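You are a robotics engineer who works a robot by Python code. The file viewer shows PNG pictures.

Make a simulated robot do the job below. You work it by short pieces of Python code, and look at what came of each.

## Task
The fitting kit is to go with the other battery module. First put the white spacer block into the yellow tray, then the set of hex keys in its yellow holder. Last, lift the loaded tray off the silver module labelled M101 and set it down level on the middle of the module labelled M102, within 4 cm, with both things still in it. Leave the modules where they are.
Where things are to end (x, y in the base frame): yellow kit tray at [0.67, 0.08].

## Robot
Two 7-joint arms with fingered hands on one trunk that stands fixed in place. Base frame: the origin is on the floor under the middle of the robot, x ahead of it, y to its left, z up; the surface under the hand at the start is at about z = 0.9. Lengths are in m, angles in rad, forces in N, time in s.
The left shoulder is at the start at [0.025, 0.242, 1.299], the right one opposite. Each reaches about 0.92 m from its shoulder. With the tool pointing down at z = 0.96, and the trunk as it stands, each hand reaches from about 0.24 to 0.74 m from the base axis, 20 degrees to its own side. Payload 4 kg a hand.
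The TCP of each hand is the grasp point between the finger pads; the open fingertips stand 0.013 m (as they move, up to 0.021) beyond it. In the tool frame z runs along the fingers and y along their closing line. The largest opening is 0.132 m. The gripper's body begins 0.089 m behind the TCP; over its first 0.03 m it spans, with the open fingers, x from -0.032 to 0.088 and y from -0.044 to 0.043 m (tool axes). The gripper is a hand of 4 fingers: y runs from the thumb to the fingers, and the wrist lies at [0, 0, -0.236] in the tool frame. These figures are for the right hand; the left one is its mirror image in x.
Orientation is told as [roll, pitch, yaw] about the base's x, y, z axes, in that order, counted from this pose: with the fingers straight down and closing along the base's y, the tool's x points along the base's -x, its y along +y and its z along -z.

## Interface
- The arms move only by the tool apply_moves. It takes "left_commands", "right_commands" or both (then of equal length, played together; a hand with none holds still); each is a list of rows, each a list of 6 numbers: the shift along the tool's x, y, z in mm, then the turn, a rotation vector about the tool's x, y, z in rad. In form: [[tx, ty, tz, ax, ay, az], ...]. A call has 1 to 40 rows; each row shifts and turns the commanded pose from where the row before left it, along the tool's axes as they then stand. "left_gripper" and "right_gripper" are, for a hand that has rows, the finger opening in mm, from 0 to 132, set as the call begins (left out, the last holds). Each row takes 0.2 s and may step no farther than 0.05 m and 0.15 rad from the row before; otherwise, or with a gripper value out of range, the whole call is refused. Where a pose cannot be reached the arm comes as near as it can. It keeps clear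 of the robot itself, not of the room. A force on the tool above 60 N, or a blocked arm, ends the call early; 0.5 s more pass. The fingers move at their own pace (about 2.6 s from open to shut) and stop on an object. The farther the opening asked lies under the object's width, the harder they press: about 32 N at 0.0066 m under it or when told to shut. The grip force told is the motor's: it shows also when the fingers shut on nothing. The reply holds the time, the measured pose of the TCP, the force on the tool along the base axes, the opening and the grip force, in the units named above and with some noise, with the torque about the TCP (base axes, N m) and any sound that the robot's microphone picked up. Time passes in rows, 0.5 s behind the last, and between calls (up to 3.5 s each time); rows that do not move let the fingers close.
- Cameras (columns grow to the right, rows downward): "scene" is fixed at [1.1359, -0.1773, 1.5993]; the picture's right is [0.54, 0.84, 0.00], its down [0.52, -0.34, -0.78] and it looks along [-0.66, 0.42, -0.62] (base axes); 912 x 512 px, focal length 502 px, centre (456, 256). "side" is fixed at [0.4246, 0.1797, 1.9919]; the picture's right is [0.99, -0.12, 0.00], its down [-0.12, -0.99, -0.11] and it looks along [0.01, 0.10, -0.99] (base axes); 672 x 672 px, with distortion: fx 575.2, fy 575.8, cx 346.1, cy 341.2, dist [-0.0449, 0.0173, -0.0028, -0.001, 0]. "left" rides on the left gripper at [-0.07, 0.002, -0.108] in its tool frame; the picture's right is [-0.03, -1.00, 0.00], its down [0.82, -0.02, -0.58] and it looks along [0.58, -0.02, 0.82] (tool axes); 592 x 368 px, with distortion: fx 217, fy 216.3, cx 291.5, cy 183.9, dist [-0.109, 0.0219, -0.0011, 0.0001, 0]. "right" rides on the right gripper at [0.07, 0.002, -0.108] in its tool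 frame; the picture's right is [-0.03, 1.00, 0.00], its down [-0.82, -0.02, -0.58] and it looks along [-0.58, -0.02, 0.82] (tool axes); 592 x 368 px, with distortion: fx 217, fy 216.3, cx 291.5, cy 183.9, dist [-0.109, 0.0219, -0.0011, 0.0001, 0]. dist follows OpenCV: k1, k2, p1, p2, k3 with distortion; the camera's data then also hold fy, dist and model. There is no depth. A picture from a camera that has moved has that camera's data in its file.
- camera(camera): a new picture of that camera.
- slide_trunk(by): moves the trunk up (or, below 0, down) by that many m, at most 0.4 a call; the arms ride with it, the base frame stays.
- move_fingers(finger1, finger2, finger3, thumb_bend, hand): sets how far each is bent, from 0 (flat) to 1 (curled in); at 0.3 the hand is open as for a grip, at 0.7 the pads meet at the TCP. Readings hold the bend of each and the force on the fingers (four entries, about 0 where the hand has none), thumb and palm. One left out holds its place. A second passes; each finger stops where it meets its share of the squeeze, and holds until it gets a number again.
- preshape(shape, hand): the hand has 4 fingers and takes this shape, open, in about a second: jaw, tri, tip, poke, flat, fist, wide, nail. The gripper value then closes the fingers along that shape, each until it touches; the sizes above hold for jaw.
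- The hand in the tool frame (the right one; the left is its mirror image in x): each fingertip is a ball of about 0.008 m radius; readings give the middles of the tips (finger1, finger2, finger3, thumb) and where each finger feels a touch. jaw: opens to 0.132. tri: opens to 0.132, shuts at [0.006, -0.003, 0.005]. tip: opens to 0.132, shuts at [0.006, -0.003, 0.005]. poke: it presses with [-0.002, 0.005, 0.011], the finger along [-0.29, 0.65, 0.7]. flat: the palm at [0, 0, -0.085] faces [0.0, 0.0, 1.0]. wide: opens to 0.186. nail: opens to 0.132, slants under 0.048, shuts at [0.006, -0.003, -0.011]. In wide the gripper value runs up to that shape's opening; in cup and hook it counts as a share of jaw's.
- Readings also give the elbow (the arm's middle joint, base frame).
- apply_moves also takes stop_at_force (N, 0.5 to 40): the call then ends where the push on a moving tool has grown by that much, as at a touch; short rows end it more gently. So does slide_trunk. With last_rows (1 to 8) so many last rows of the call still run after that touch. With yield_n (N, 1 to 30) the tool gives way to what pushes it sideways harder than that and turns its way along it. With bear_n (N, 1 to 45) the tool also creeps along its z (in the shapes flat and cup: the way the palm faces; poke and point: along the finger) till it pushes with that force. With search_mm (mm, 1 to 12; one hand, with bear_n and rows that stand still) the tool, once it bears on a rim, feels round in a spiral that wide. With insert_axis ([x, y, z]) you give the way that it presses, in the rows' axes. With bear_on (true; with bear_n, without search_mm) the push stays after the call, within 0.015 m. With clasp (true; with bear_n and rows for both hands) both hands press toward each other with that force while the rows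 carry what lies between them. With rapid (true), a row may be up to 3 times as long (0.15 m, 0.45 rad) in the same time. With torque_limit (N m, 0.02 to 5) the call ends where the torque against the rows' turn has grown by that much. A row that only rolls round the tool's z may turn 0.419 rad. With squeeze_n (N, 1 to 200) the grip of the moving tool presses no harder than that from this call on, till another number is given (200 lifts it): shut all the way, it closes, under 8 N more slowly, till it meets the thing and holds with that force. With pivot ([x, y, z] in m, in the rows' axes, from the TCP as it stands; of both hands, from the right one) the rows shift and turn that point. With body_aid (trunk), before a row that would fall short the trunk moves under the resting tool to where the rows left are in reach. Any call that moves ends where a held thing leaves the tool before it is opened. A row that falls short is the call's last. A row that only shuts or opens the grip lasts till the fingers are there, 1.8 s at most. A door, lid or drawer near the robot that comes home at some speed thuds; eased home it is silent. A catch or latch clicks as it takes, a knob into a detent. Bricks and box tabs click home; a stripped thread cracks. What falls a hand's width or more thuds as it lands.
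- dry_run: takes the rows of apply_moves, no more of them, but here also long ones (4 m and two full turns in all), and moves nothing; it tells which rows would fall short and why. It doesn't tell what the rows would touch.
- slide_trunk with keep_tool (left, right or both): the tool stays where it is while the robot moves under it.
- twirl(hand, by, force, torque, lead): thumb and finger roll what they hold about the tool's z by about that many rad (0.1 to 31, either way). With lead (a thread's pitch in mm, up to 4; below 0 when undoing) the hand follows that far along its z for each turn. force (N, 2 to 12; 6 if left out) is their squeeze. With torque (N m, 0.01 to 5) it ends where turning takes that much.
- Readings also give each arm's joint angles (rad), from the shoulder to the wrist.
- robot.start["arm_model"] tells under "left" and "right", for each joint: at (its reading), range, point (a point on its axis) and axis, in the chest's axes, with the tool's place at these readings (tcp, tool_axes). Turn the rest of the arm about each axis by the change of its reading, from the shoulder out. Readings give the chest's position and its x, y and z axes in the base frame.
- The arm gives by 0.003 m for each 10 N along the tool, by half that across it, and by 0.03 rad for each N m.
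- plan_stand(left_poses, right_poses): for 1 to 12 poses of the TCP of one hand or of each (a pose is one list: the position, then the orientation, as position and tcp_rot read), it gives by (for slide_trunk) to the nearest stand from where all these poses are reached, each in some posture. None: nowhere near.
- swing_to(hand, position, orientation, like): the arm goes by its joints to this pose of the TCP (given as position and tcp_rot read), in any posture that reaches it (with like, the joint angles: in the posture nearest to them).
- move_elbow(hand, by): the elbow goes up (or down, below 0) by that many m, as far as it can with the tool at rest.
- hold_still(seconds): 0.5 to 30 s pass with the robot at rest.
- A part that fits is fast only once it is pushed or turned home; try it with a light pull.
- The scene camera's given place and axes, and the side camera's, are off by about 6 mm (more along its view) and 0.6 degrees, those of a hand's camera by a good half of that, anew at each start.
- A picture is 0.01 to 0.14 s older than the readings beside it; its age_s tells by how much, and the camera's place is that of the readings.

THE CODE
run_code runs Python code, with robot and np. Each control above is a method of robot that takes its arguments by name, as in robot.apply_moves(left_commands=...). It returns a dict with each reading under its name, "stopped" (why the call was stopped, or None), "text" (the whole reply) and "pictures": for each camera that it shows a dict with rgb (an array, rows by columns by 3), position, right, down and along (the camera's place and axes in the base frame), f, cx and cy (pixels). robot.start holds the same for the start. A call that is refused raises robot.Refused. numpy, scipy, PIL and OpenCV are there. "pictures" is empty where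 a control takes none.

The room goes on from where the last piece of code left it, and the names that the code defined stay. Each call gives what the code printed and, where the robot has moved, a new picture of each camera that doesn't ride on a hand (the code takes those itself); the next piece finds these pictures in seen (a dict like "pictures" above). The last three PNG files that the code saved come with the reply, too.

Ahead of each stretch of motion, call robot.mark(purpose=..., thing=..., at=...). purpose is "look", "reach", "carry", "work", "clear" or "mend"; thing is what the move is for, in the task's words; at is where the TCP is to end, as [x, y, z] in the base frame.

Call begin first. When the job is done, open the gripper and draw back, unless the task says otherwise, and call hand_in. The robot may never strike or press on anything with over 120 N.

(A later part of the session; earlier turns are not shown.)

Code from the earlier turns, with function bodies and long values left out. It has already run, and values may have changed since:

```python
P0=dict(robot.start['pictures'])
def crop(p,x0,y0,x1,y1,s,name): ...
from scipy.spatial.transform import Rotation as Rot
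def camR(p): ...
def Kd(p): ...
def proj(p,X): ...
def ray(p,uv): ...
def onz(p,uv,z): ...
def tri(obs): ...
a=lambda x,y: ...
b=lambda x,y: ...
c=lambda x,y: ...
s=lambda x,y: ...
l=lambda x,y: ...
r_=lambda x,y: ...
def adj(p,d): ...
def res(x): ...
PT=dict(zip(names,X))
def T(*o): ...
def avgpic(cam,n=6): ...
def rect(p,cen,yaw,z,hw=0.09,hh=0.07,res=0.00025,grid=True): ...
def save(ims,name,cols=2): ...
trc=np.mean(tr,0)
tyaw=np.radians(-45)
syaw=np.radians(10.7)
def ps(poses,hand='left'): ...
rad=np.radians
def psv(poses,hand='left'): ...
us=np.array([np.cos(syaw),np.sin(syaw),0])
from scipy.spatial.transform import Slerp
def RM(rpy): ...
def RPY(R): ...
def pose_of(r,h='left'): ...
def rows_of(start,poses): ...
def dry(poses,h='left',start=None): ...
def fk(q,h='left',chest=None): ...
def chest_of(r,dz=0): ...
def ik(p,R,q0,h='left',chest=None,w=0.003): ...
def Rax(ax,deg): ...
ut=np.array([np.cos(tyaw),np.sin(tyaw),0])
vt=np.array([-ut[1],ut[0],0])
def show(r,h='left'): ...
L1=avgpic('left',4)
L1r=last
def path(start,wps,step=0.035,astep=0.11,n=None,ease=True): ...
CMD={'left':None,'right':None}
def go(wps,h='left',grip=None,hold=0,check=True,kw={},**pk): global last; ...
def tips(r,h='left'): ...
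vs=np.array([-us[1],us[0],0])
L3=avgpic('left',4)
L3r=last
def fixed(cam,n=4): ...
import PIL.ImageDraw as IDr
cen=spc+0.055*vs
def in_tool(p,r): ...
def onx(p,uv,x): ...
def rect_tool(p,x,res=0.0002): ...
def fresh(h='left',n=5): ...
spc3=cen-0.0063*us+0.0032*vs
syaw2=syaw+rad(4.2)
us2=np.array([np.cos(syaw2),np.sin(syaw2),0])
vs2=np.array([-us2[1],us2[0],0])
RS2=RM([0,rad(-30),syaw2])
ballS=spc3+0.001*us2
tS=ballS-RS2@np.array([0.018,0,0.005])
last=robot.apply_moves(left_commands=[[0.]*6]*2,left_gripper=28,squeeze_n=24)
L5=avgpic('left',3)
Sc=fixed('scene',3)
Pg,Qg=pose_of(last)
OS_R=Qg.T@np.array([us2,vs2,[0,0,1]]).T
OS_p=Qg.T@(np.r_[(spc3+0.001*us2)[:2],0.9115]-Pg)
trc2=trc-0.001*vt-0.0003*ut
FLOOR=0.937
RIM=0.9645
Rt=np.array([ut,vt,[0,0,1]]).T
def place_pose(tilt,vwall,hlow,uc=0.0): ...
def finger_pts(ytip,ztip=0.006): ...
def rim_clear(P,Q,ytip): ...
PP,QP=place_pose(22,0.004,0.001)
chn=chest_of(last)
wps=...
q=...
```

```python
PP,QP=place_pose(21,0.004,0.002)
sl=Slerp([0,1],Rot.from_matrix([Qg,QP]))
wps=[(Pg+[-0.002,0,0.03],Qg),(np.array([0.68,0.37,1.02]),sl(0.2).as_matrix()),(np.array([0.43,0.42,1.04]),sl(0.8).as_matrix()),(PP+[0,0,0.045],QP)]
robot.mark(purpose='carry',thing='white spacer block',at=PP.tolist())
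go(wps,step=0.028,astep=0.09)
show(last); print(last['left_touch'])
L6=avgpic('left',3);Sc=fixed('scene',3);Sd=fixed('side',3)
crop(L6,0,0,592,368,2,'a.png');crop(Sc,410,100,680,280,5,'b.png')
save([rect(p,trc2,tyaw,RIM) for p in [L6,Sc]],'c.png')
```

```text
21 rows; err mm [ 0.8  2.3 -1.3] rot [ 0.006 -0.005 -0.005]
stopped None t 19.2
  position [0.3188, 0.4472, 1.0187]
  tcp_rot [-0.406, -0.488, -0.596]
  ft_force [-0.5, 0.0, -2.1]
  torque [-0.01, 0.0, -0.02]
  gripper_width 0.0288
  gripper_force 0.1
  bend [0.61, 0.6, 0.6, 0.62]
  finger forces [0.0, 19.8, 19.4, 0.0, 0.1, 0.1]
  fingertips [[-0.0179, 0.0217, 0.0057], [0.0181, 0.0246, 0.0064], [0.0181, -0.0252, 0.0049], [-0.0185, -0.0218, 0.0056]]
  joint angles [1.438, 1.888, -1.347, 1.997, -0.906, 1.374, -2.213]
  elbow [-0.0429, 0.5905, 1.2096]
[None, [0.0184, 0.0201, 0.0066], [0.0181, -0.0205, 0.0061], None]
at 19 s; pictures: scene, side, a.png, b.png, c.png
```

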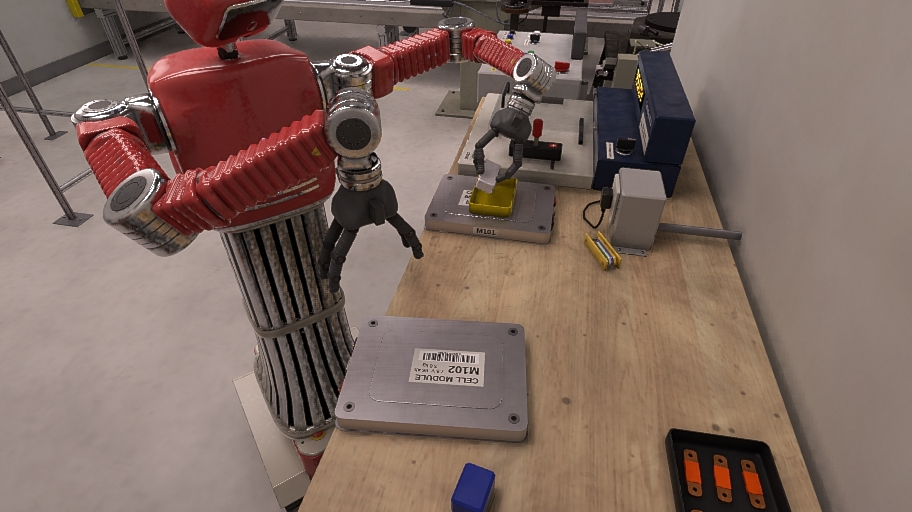

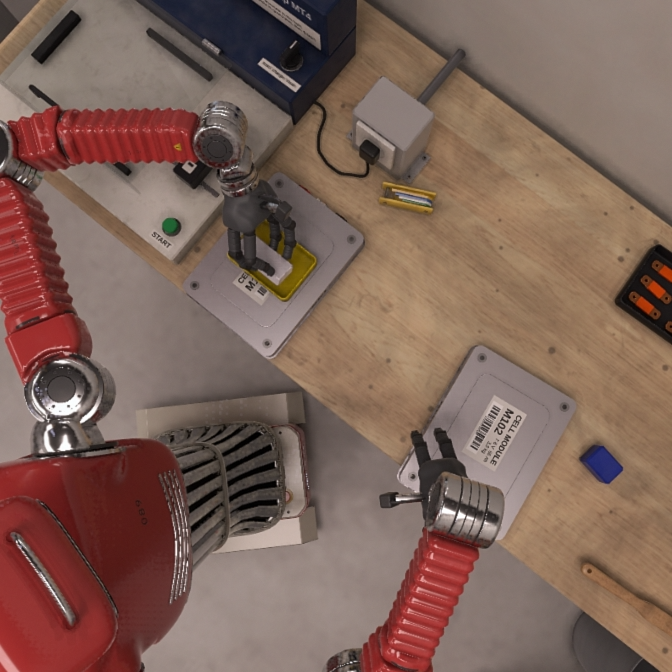

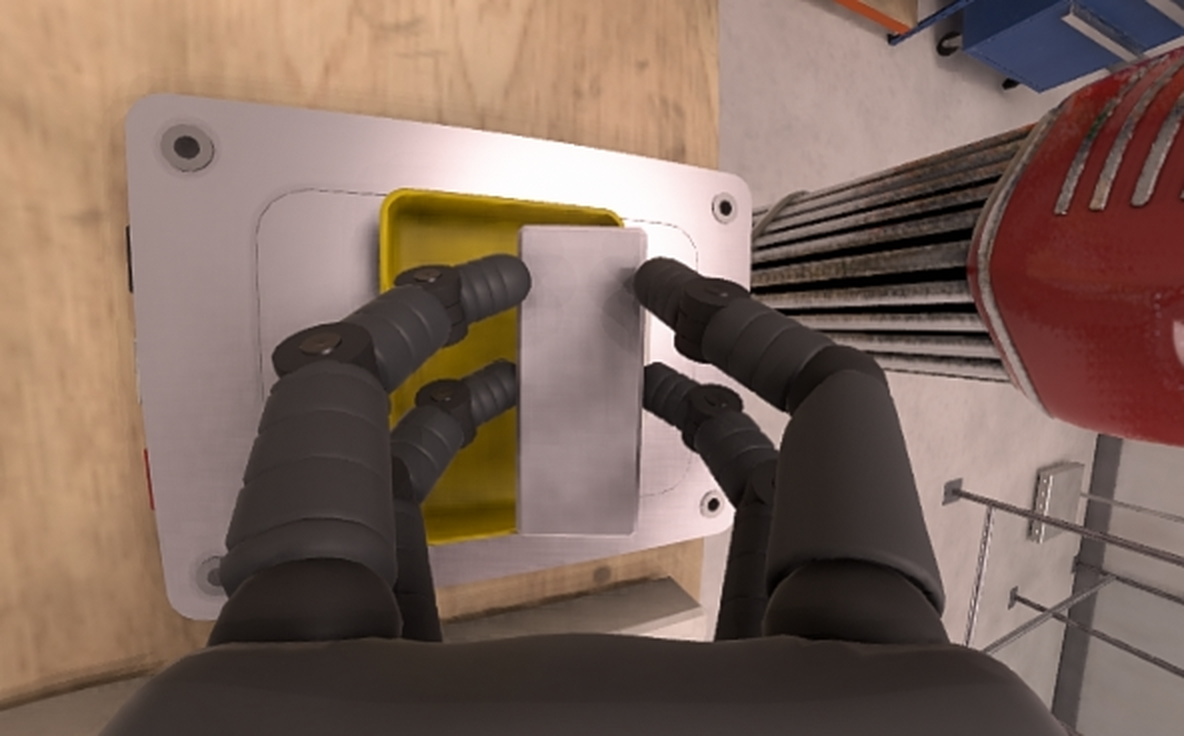

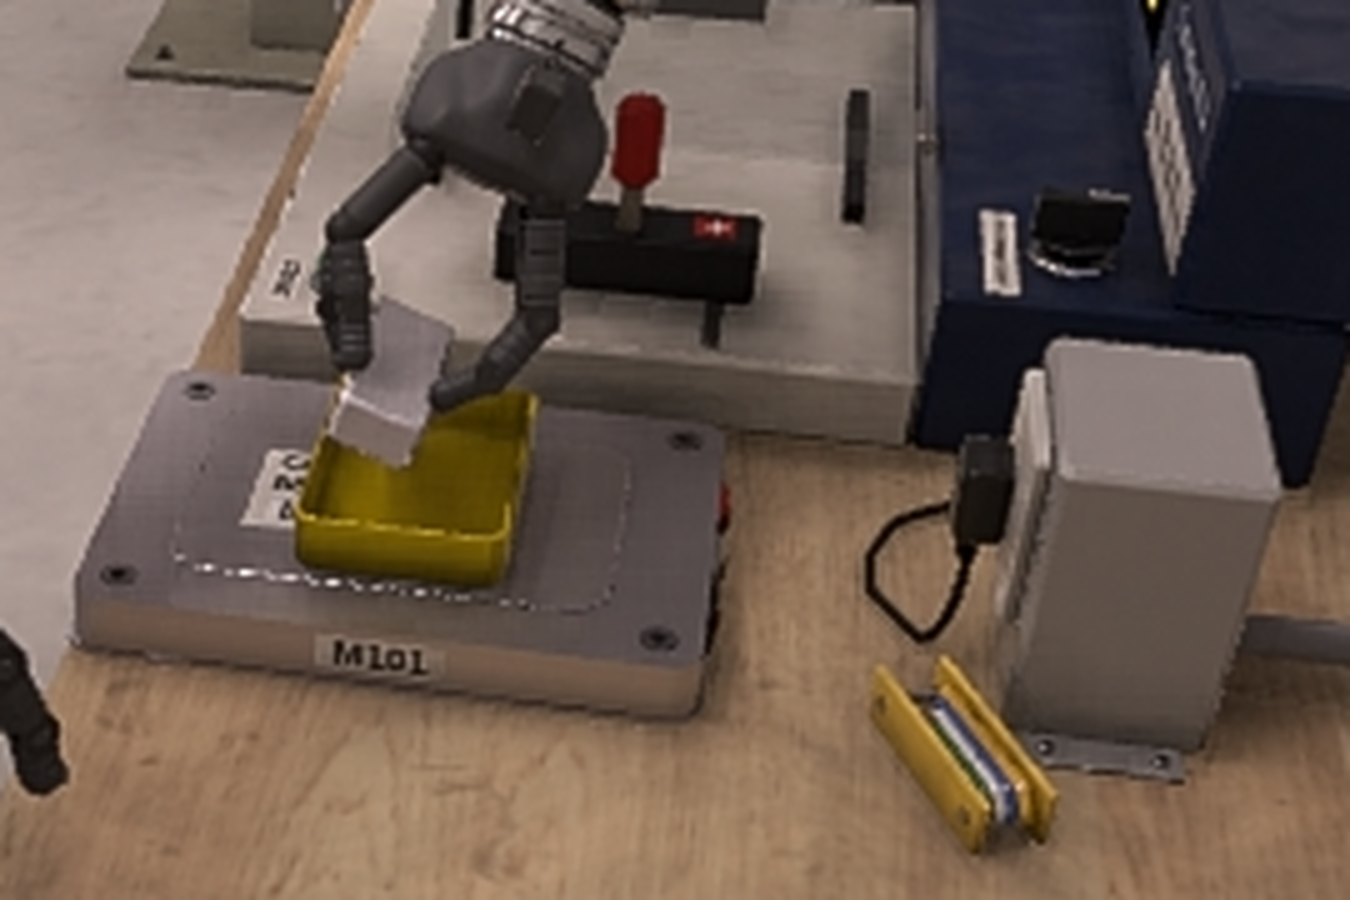

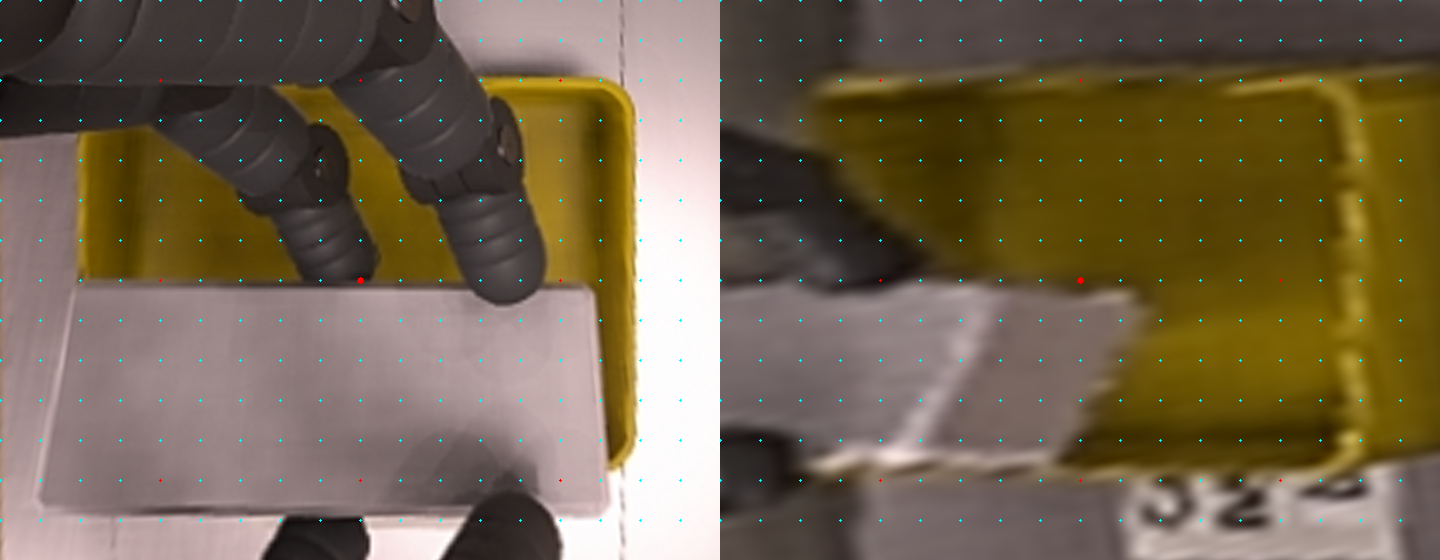

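```python
mounts=[in_tool(p,r) for p,r in [(P0['left'],robot.start),(L1,L1r),(L3,L3r)]]
for m in mounts: print(m['position'].round(4),camR(m)[:,2].round(4))
MP=np.array([-0.0683,0.001,-0.1078]); MR=Rot.from_matrix([camR(m) for m in mounts]).mean().as_matrix()
def tcp_from(p):
    Q=camR(p)@MR.T; return p['position']-Q@MP,Q
Pn,Qn=tcp_from(L6); print(Pn.round(4),(Pn-CMD['left'][0]).round(4),Rot.from_matrix(Qn@CMD['left'][1].T).as_rotvec().round(4))
print([robot.camera(camera='left')['pictures']['left']['position'] for _ in range(3)])
for k,uv in [('G',(186,147)),('F',(725,207)),('E',(713,504))]: print(k,((onz(L6,np.array(uv)/2,0.9342)-PT[k])@Rt).round(4))
def boxpts(c,R,h): return np.array([c+R@(np.array([x,y,z])*h) for z in(1,-1) for x,y in[(1,1),(1,-1),(-1,-1),(-1,1)]])
def overlay(p,sets,box,s,name):
    im=crop(p,*box,s,name); d=IDr.Draw(im)
    for X,col in sets:
        uv=(proj(p,X)-box[:2])*s
        for k in range(0,len(uv),4): d.line([tuple(x) for x in uv[k:k+4]]+[tuple(uv[k])],fill=col,width=1)
    im.save(name)
SB=boxpts(Pn+Qn@OS_p,Qn@OS_R,np.array([.05,.02,.0115]))
TB=boxpts(np.r_[trc2[:2],0.9493],Rt,np.array([.07,.05,.0152]))
overlay(L6,[(SB,'red'),(TB[:4],'cyan')],(170,80,400,290),5,'a.png')
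overlay(Sc,[(SB,'red'),(TB,'cyan')],(455,140,535,225),12,'b.png')
overlay(Sd,[(SB,'red'),(TB[:4],'cyan')],(220,205,325,310),10,'c.png')
```

```text
[-0.0682  0.001  -0.1072] [ 0.5786 -0.0156  0.8154]
[-0.0684  0.0019 -0.1069] [ 0.5768 -0.0124  0.8168]
[-0.068   0.0009 -0.1083] [ 0.5762 -0.0144  0.8172]
[0.3198 0.4472 1.0183] [ 0.0019  0.0023 -0.0017] [ 0.0051 -0.0029 -0.0037]
[array([0.3561, 0.4754, 1.1374]), array([0.3561, 0.4754, 1.1374]), array([0.3561, 0.4754, 1.1374])]
G [ 0.0007  0.0013 -0.0001]
F [ 0.0004  0.001  -0.0001]
E [ 0.0006  0.0007 -0.    ]
at 19 s; pictures: a.png, b.png, c.png
```

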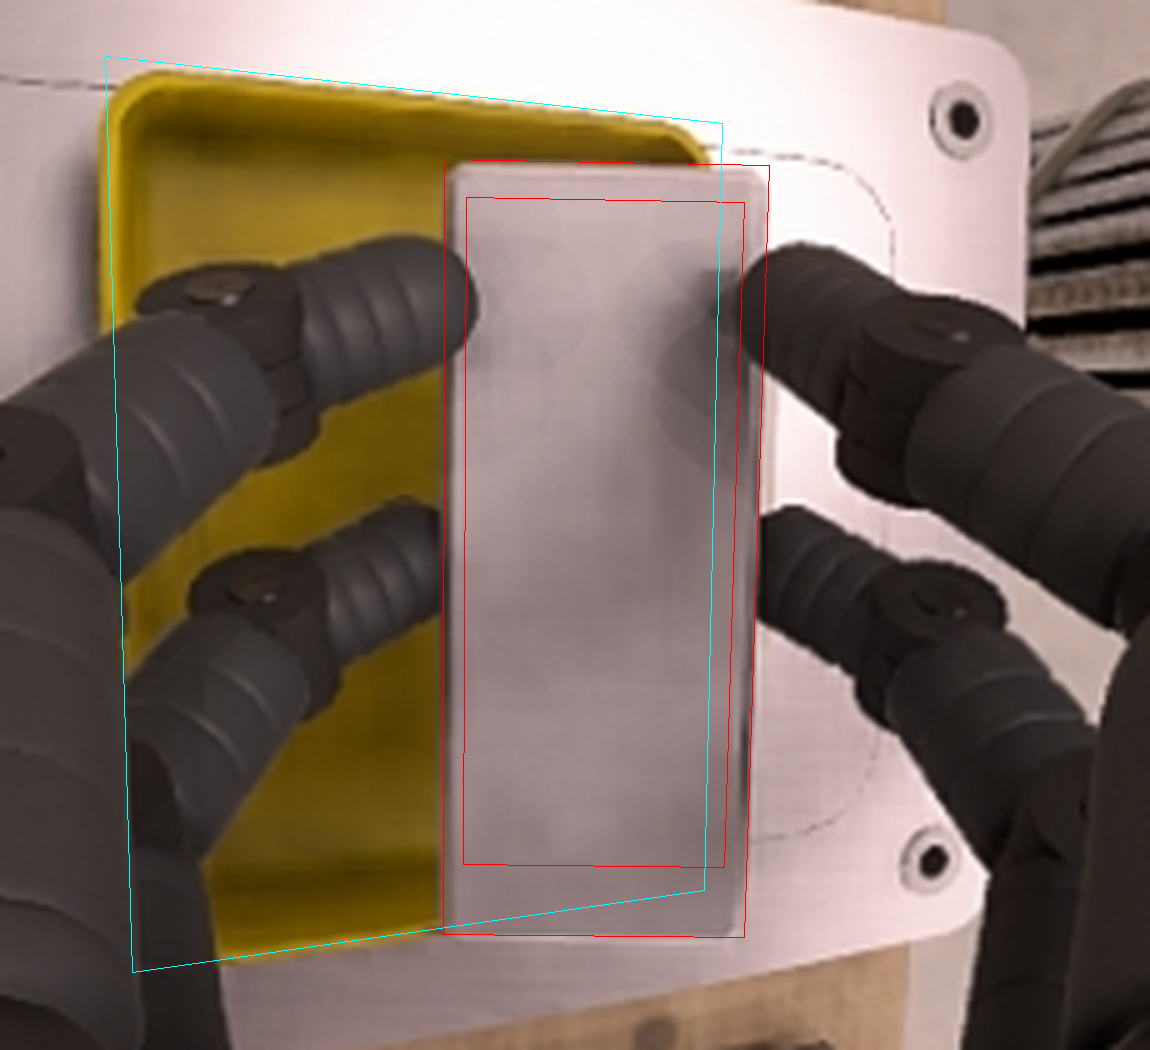

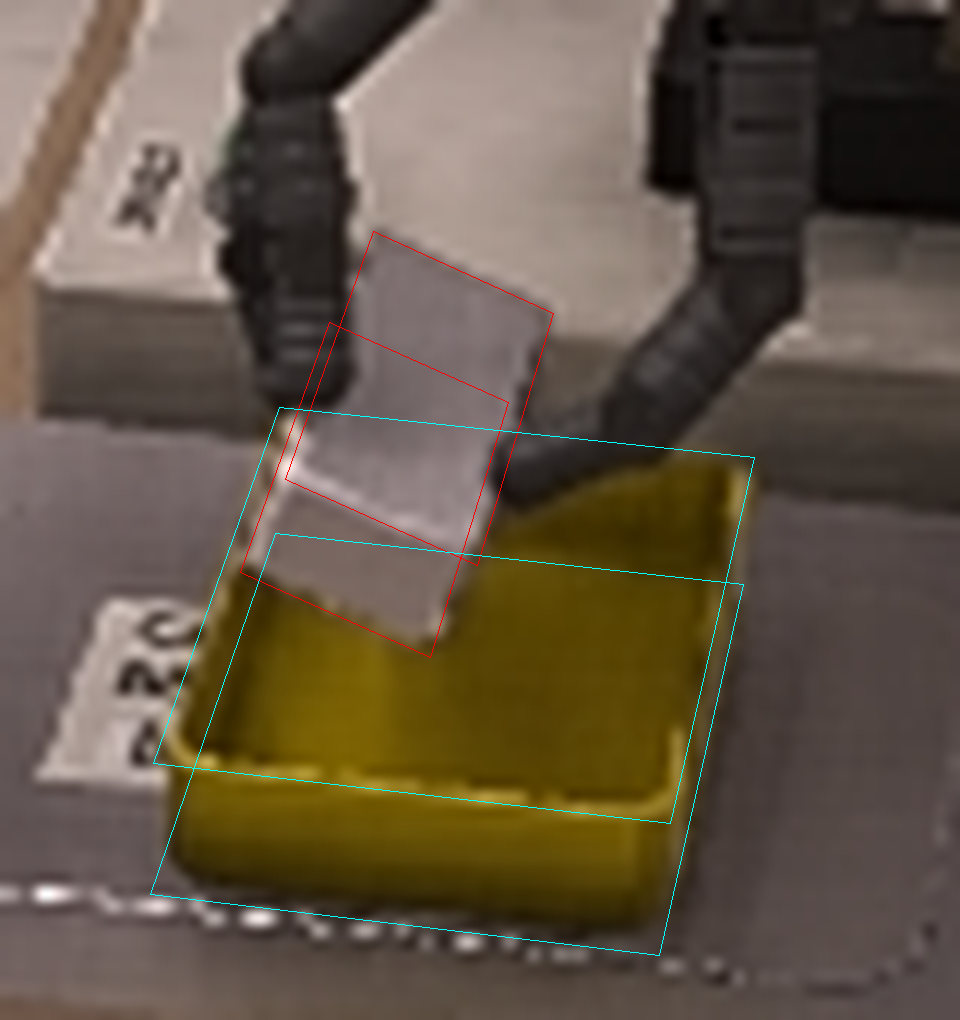

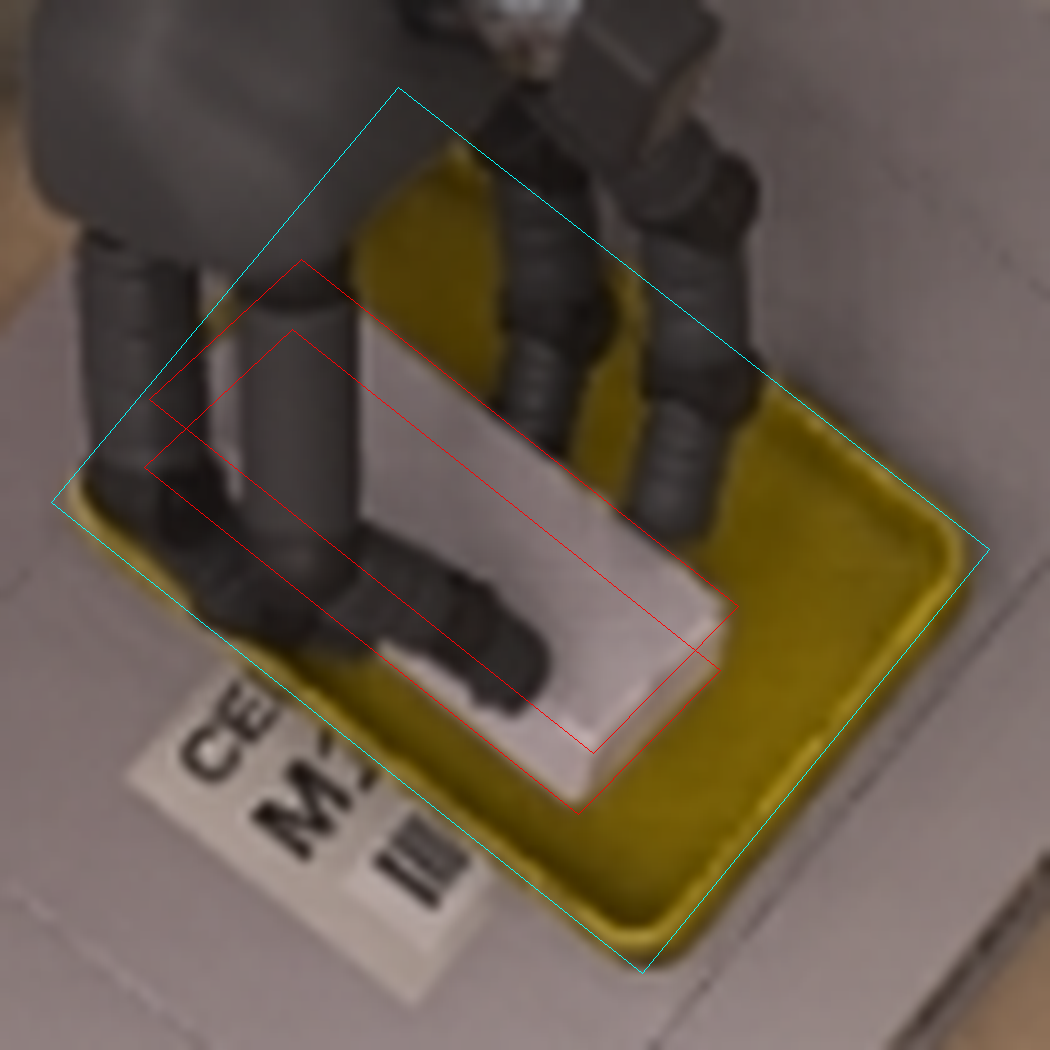

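```python
trc2=trc2+0.0007*vt-0.0005*ut
PP,QP=place_pose(21,0.004,0.0012)
CMD['left']=(Pn,Qn)
go([(PP,QP)],n=8,kw=dict(stop_at_force=4))
show(last); print(last['left_touch'])
L7=avgpic('left',2);Sc=fixed('scene',3);Sd=fixed('side',3)
Pn,Qn=tcp_from(L7);print(Pn-PP,rim_clear(Pn,Qn,0.026))
crop(L7,140,60,440,320,4,'a.png');crop(Sc,455,140,535,225,12,'b.png');crop(Sd,220,205,325,310,10,'c.png')
```

```text
8 rows; err mm [-0.7 -1.6  1.5] rot [-0.002  0.002 -0.005]
stopped None t 22.1
  position [0.3174, 0.4442, 0.9757]
  tcp_rot [-0.418, -0.487, -0.59]
  ft_force [0.3, 0.0, -1.3]
  torque [-0.03, -0.01, 0.03]
  gripper_width 0.0288
  gripper_force 0.1
  bend [0.61, 0.6, 0.6, 0.62]
  finger forces [0.0, 21.1, 20.7, 0.0, 0.0, 0.0]
  fingertips [[-0.0179, 0.0217, 0.0057], [0.0181, 0.0246, 0.0064], [0.0181, -0.0252, 0.0049], [-0.0185, -0.0218, 0.0056]]
  joint angles [1.389, 1.885, -1.438, 1.998, -0.923, 1.269, -2.286]
  elbow [-0.0379, 0.5867, 1.2117]
[None, [0.018, 0.0208, 0.0066], [0.0186, -0.0195, 0.0058], None]
[0.00026645 0.00050461 0.00153164] {'f1': (np.float64(11.7), np.float64(24.9)), 'f2': (np.float64(4.8), np.float64(8.1)), 'f3': (np.float64(2.7), np.float64(26.9)), 'th': (np.float64(19.9), np.float64(43.6))}
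at 22 s; pictures: scene, side, a.png, b.png, c.png
```

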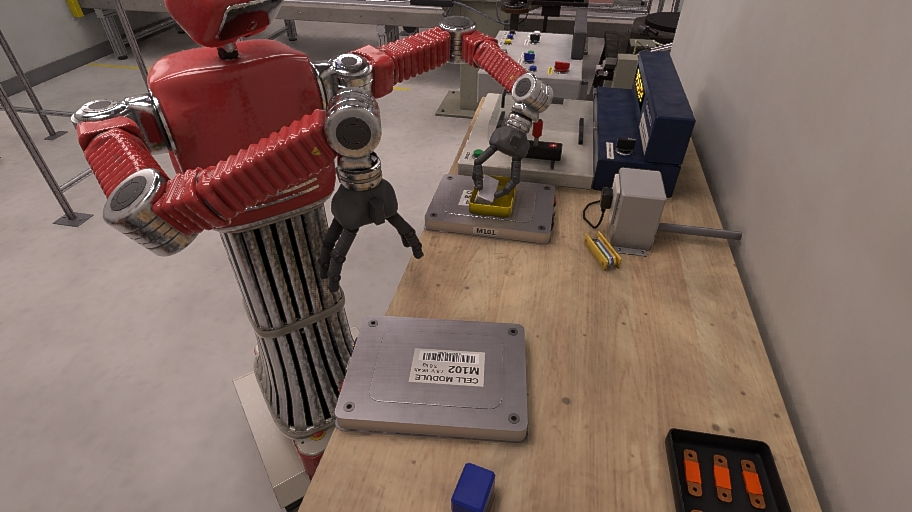

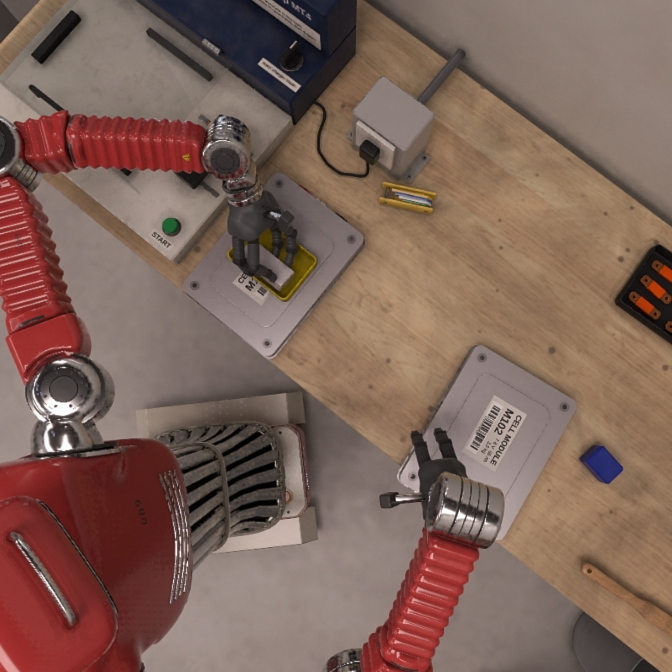

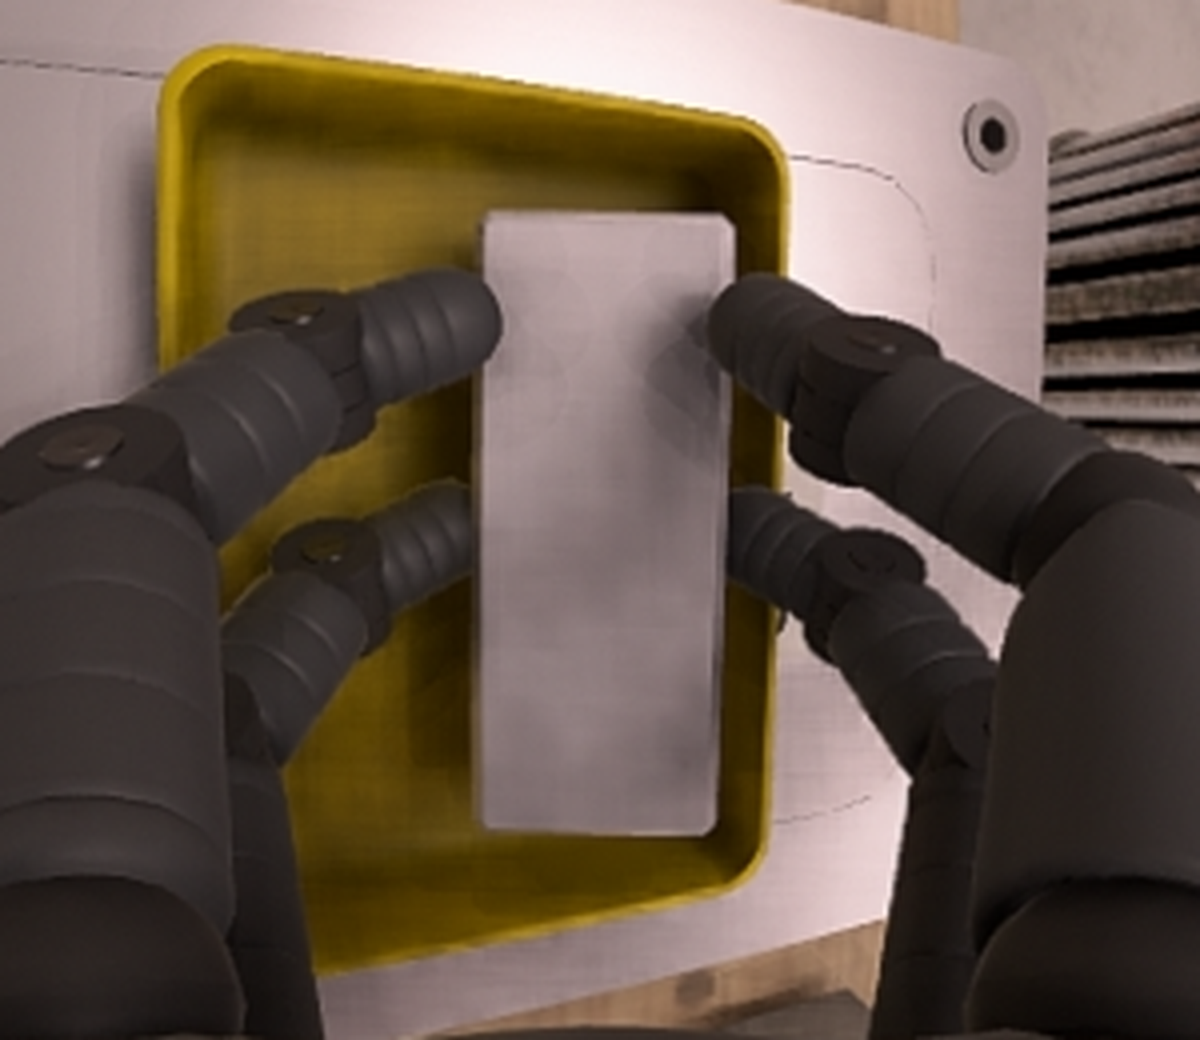

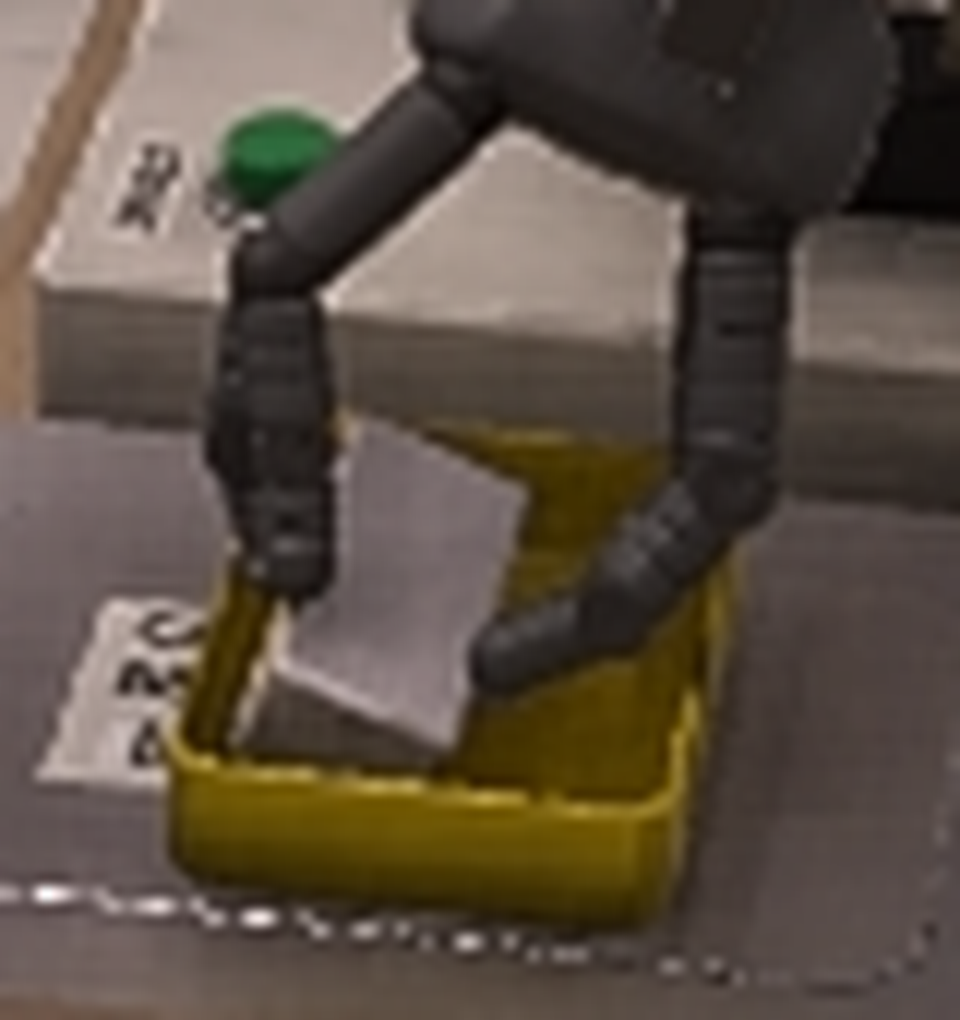

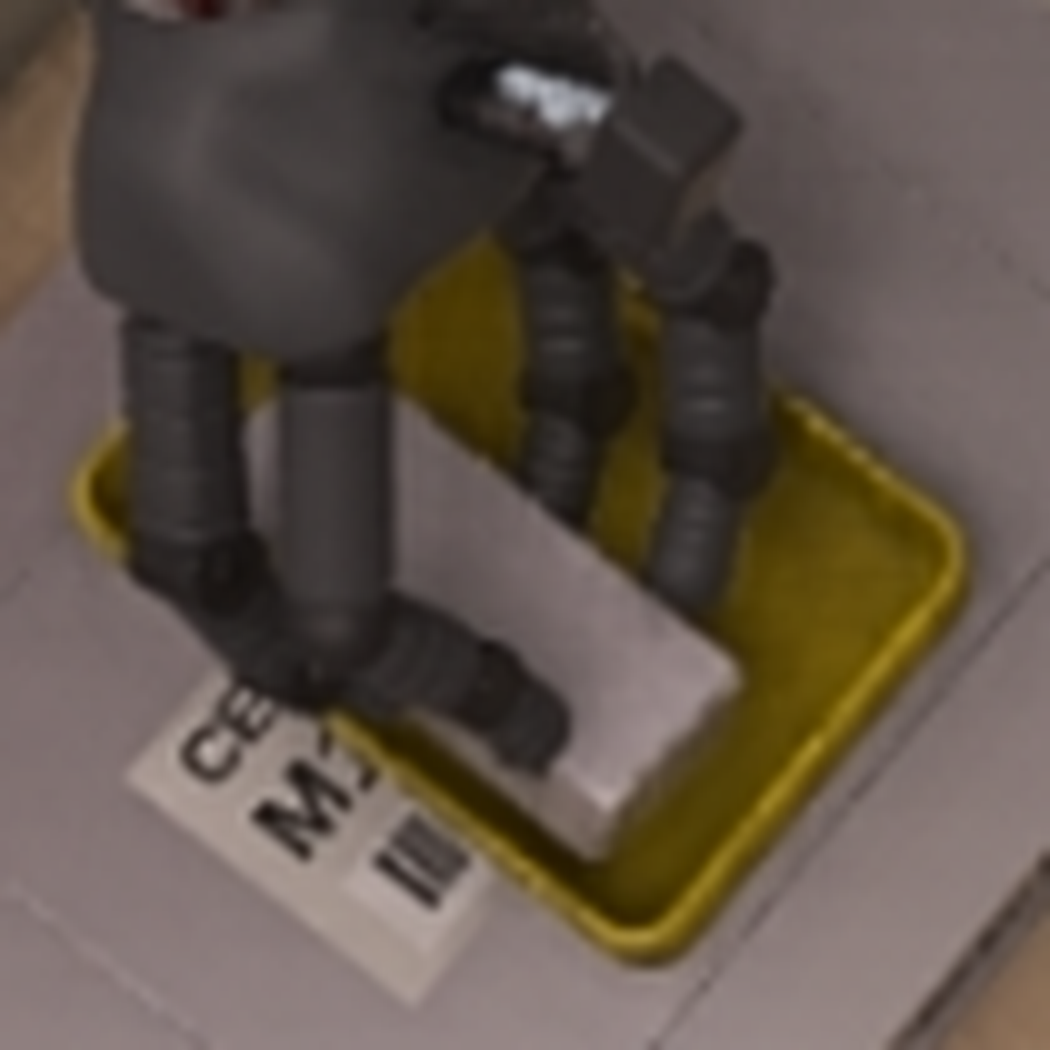

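```python
p,R=CMD['left']
rows=rows_of((p,R),[(p+[0,0,-0.0015]-0.0005*vt,R)])+[[0.]*6]*3
robot.mark(purpose='clear',thing='white spacer block',at=p.tolist())
last=robot.apply_moves(left_commands=rows,left_gripper=51); CMD['left']=(p+[0,0,-0.0015]-0.0005*vt,R)
print(last['text'][:900])
L7=avgpic('left',2);Sc=fixed('scene',3);Sd=fixed('side',3)
crop(L7,140,60,440,320,4,'a.png');crop(Sc,455,140,535,225,12,'b.png')
save([rect(L7,trc2,tyaw,0.960),rect(L7,trc2,tyaw,RIM)],'c.png')
```

```text
t: 23.4
left_position: [0.3166, 0.4447, 0.9748]
left_tcp_rot: [-0.417, -0.487, -0.591]
left_ft_force: [0.5, 0.1, -1.6]
left_mean force: [0.05, 0.16, -1.31]
left_torque: [-0.02, 0.01, -0.01]
left_gripper_width: 0.0473
left_gripper_force: 0.0
left_shape: jaw
left_bend: [0.55, 0.6, 0.6, 0.55]
left_finger forces: [0.0, 9.8, 9.2, 0.0, 0.1, 0.0]
left_fingertips: [[-0.0177, 0.0327, 0.0053], [0.018, 0.0255, 0.0025], [0.0187, -0.0252, 0.0028], [-0.0182, -0.0333, 0.0053]]
left_touch: [-, [0.0172, 0.0197, 0.0024], [0.0178, -0.02, 0.0028], -]
left_joint angles: [1.388, 1.887, -1.442, 2.0, -0.923, 1.265, -2.29]
left_elbow: [-0.0397, 0.5895, 1.2086]
right_position: [0.5422, 0.0443, 1.0861]
right_tcp_rot: [-0.001, 0.002, 0.0]
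right_ft_force: [0.3, -0.6, -0.9]
right_mean force: [-0.1, 0.14, 0.26]
right_torque: [0.01, 0.01, -0.02]
right_gripper_width: 0.1321
right_gripper_force: 0.0
right_shape: jaw
righ
at 23 s; pictures: scene, side, a.png, b.png, c.png
```

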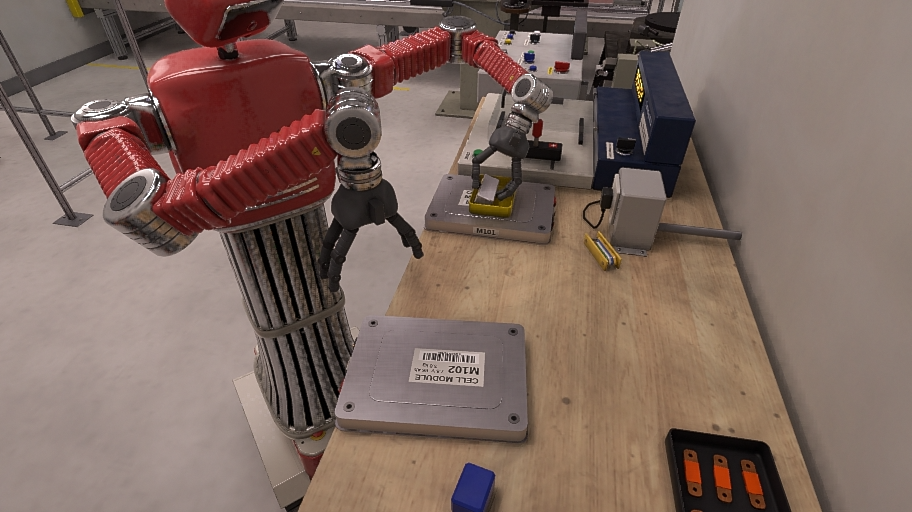

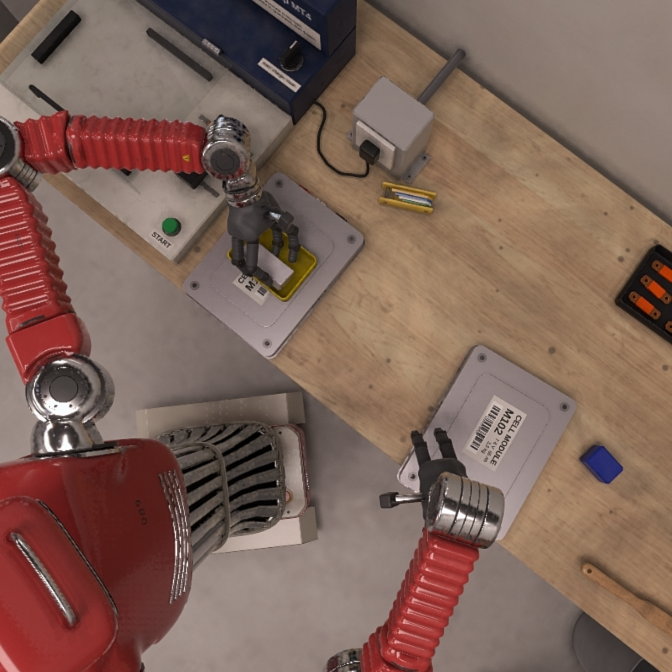

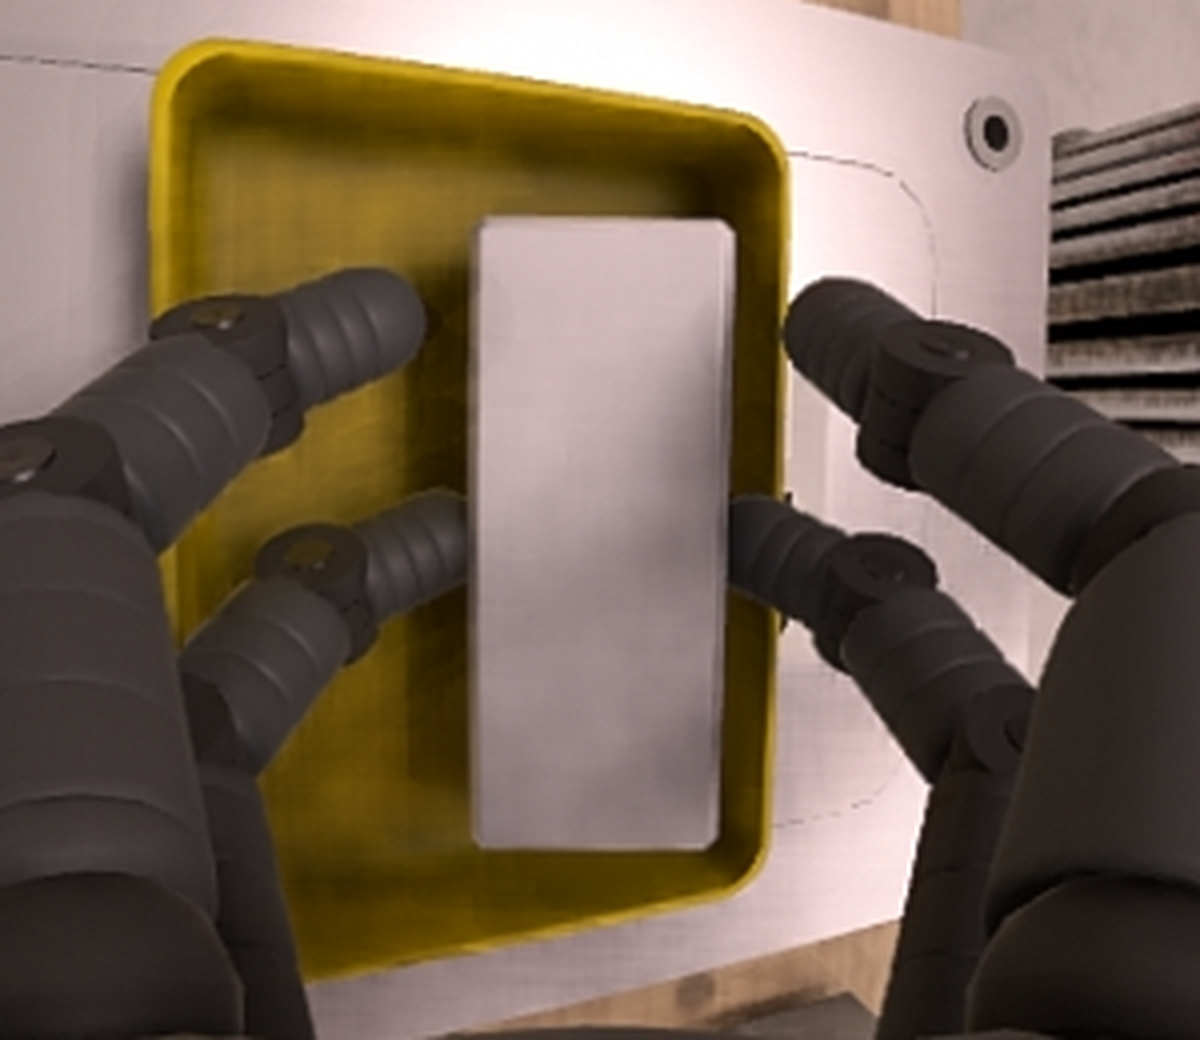

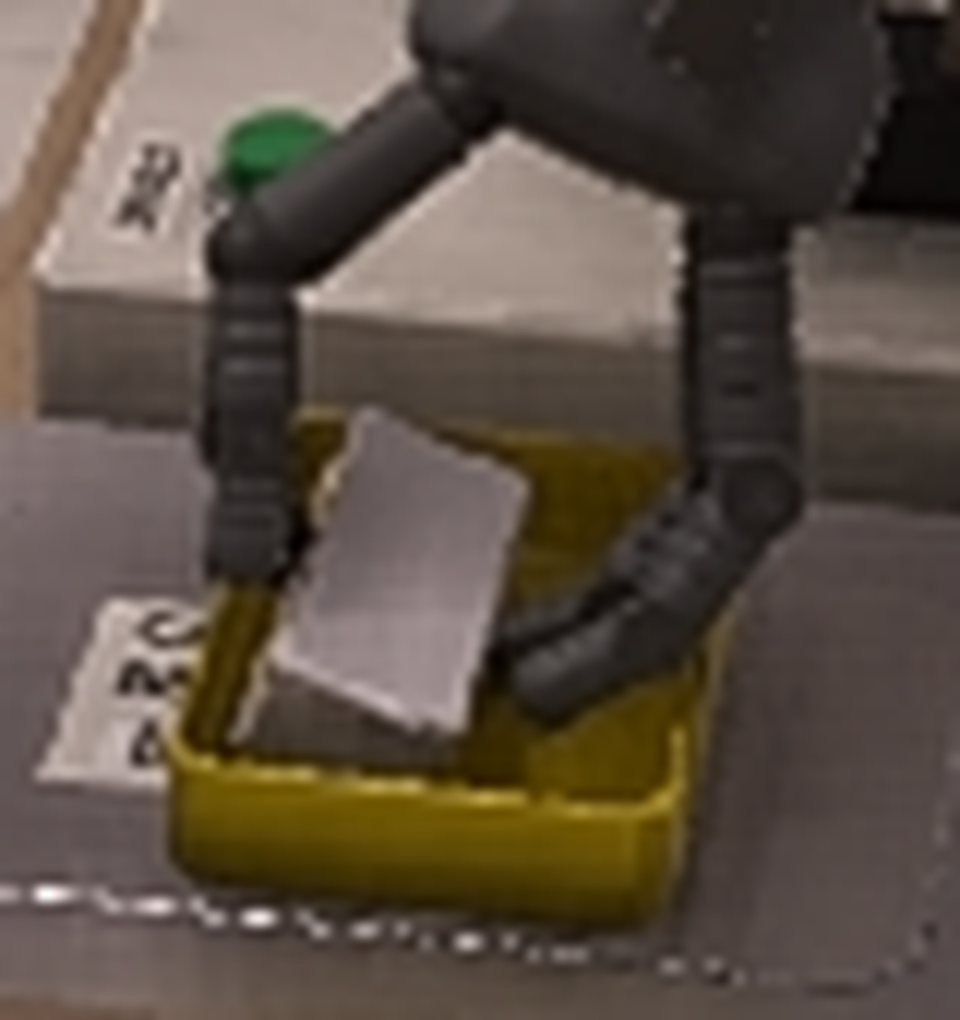

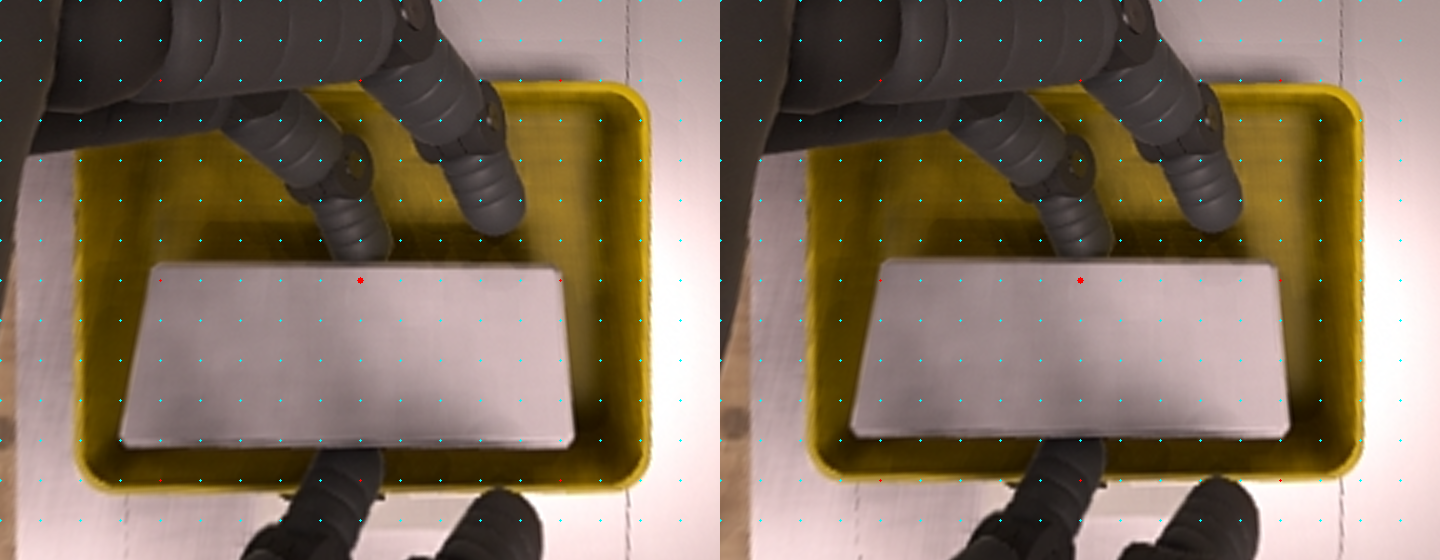

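```python
L8=avgpic('left',1)
print('change since last picture',np.abs(L8['rgb'].astype(int)-L7['rgb'])[120:290,240:340].mean())
r=robot.dry_run(left_commands=[[0.]*6]);print(r['text'])
crop(L8,140,60,440,320,4,'a.png')
```

```text
change since last picture 3.272490196078431
every row is in reach
left fingertips at the last pose, as now bent (base frame): [[0.352, 0.455, 0.967], [0.321, 0.469, 0.954], [0.287, 0.435, 0.973], [0.309, 0.411, 0.991]]
at 23 s; pictures: scene, side, a.png
```

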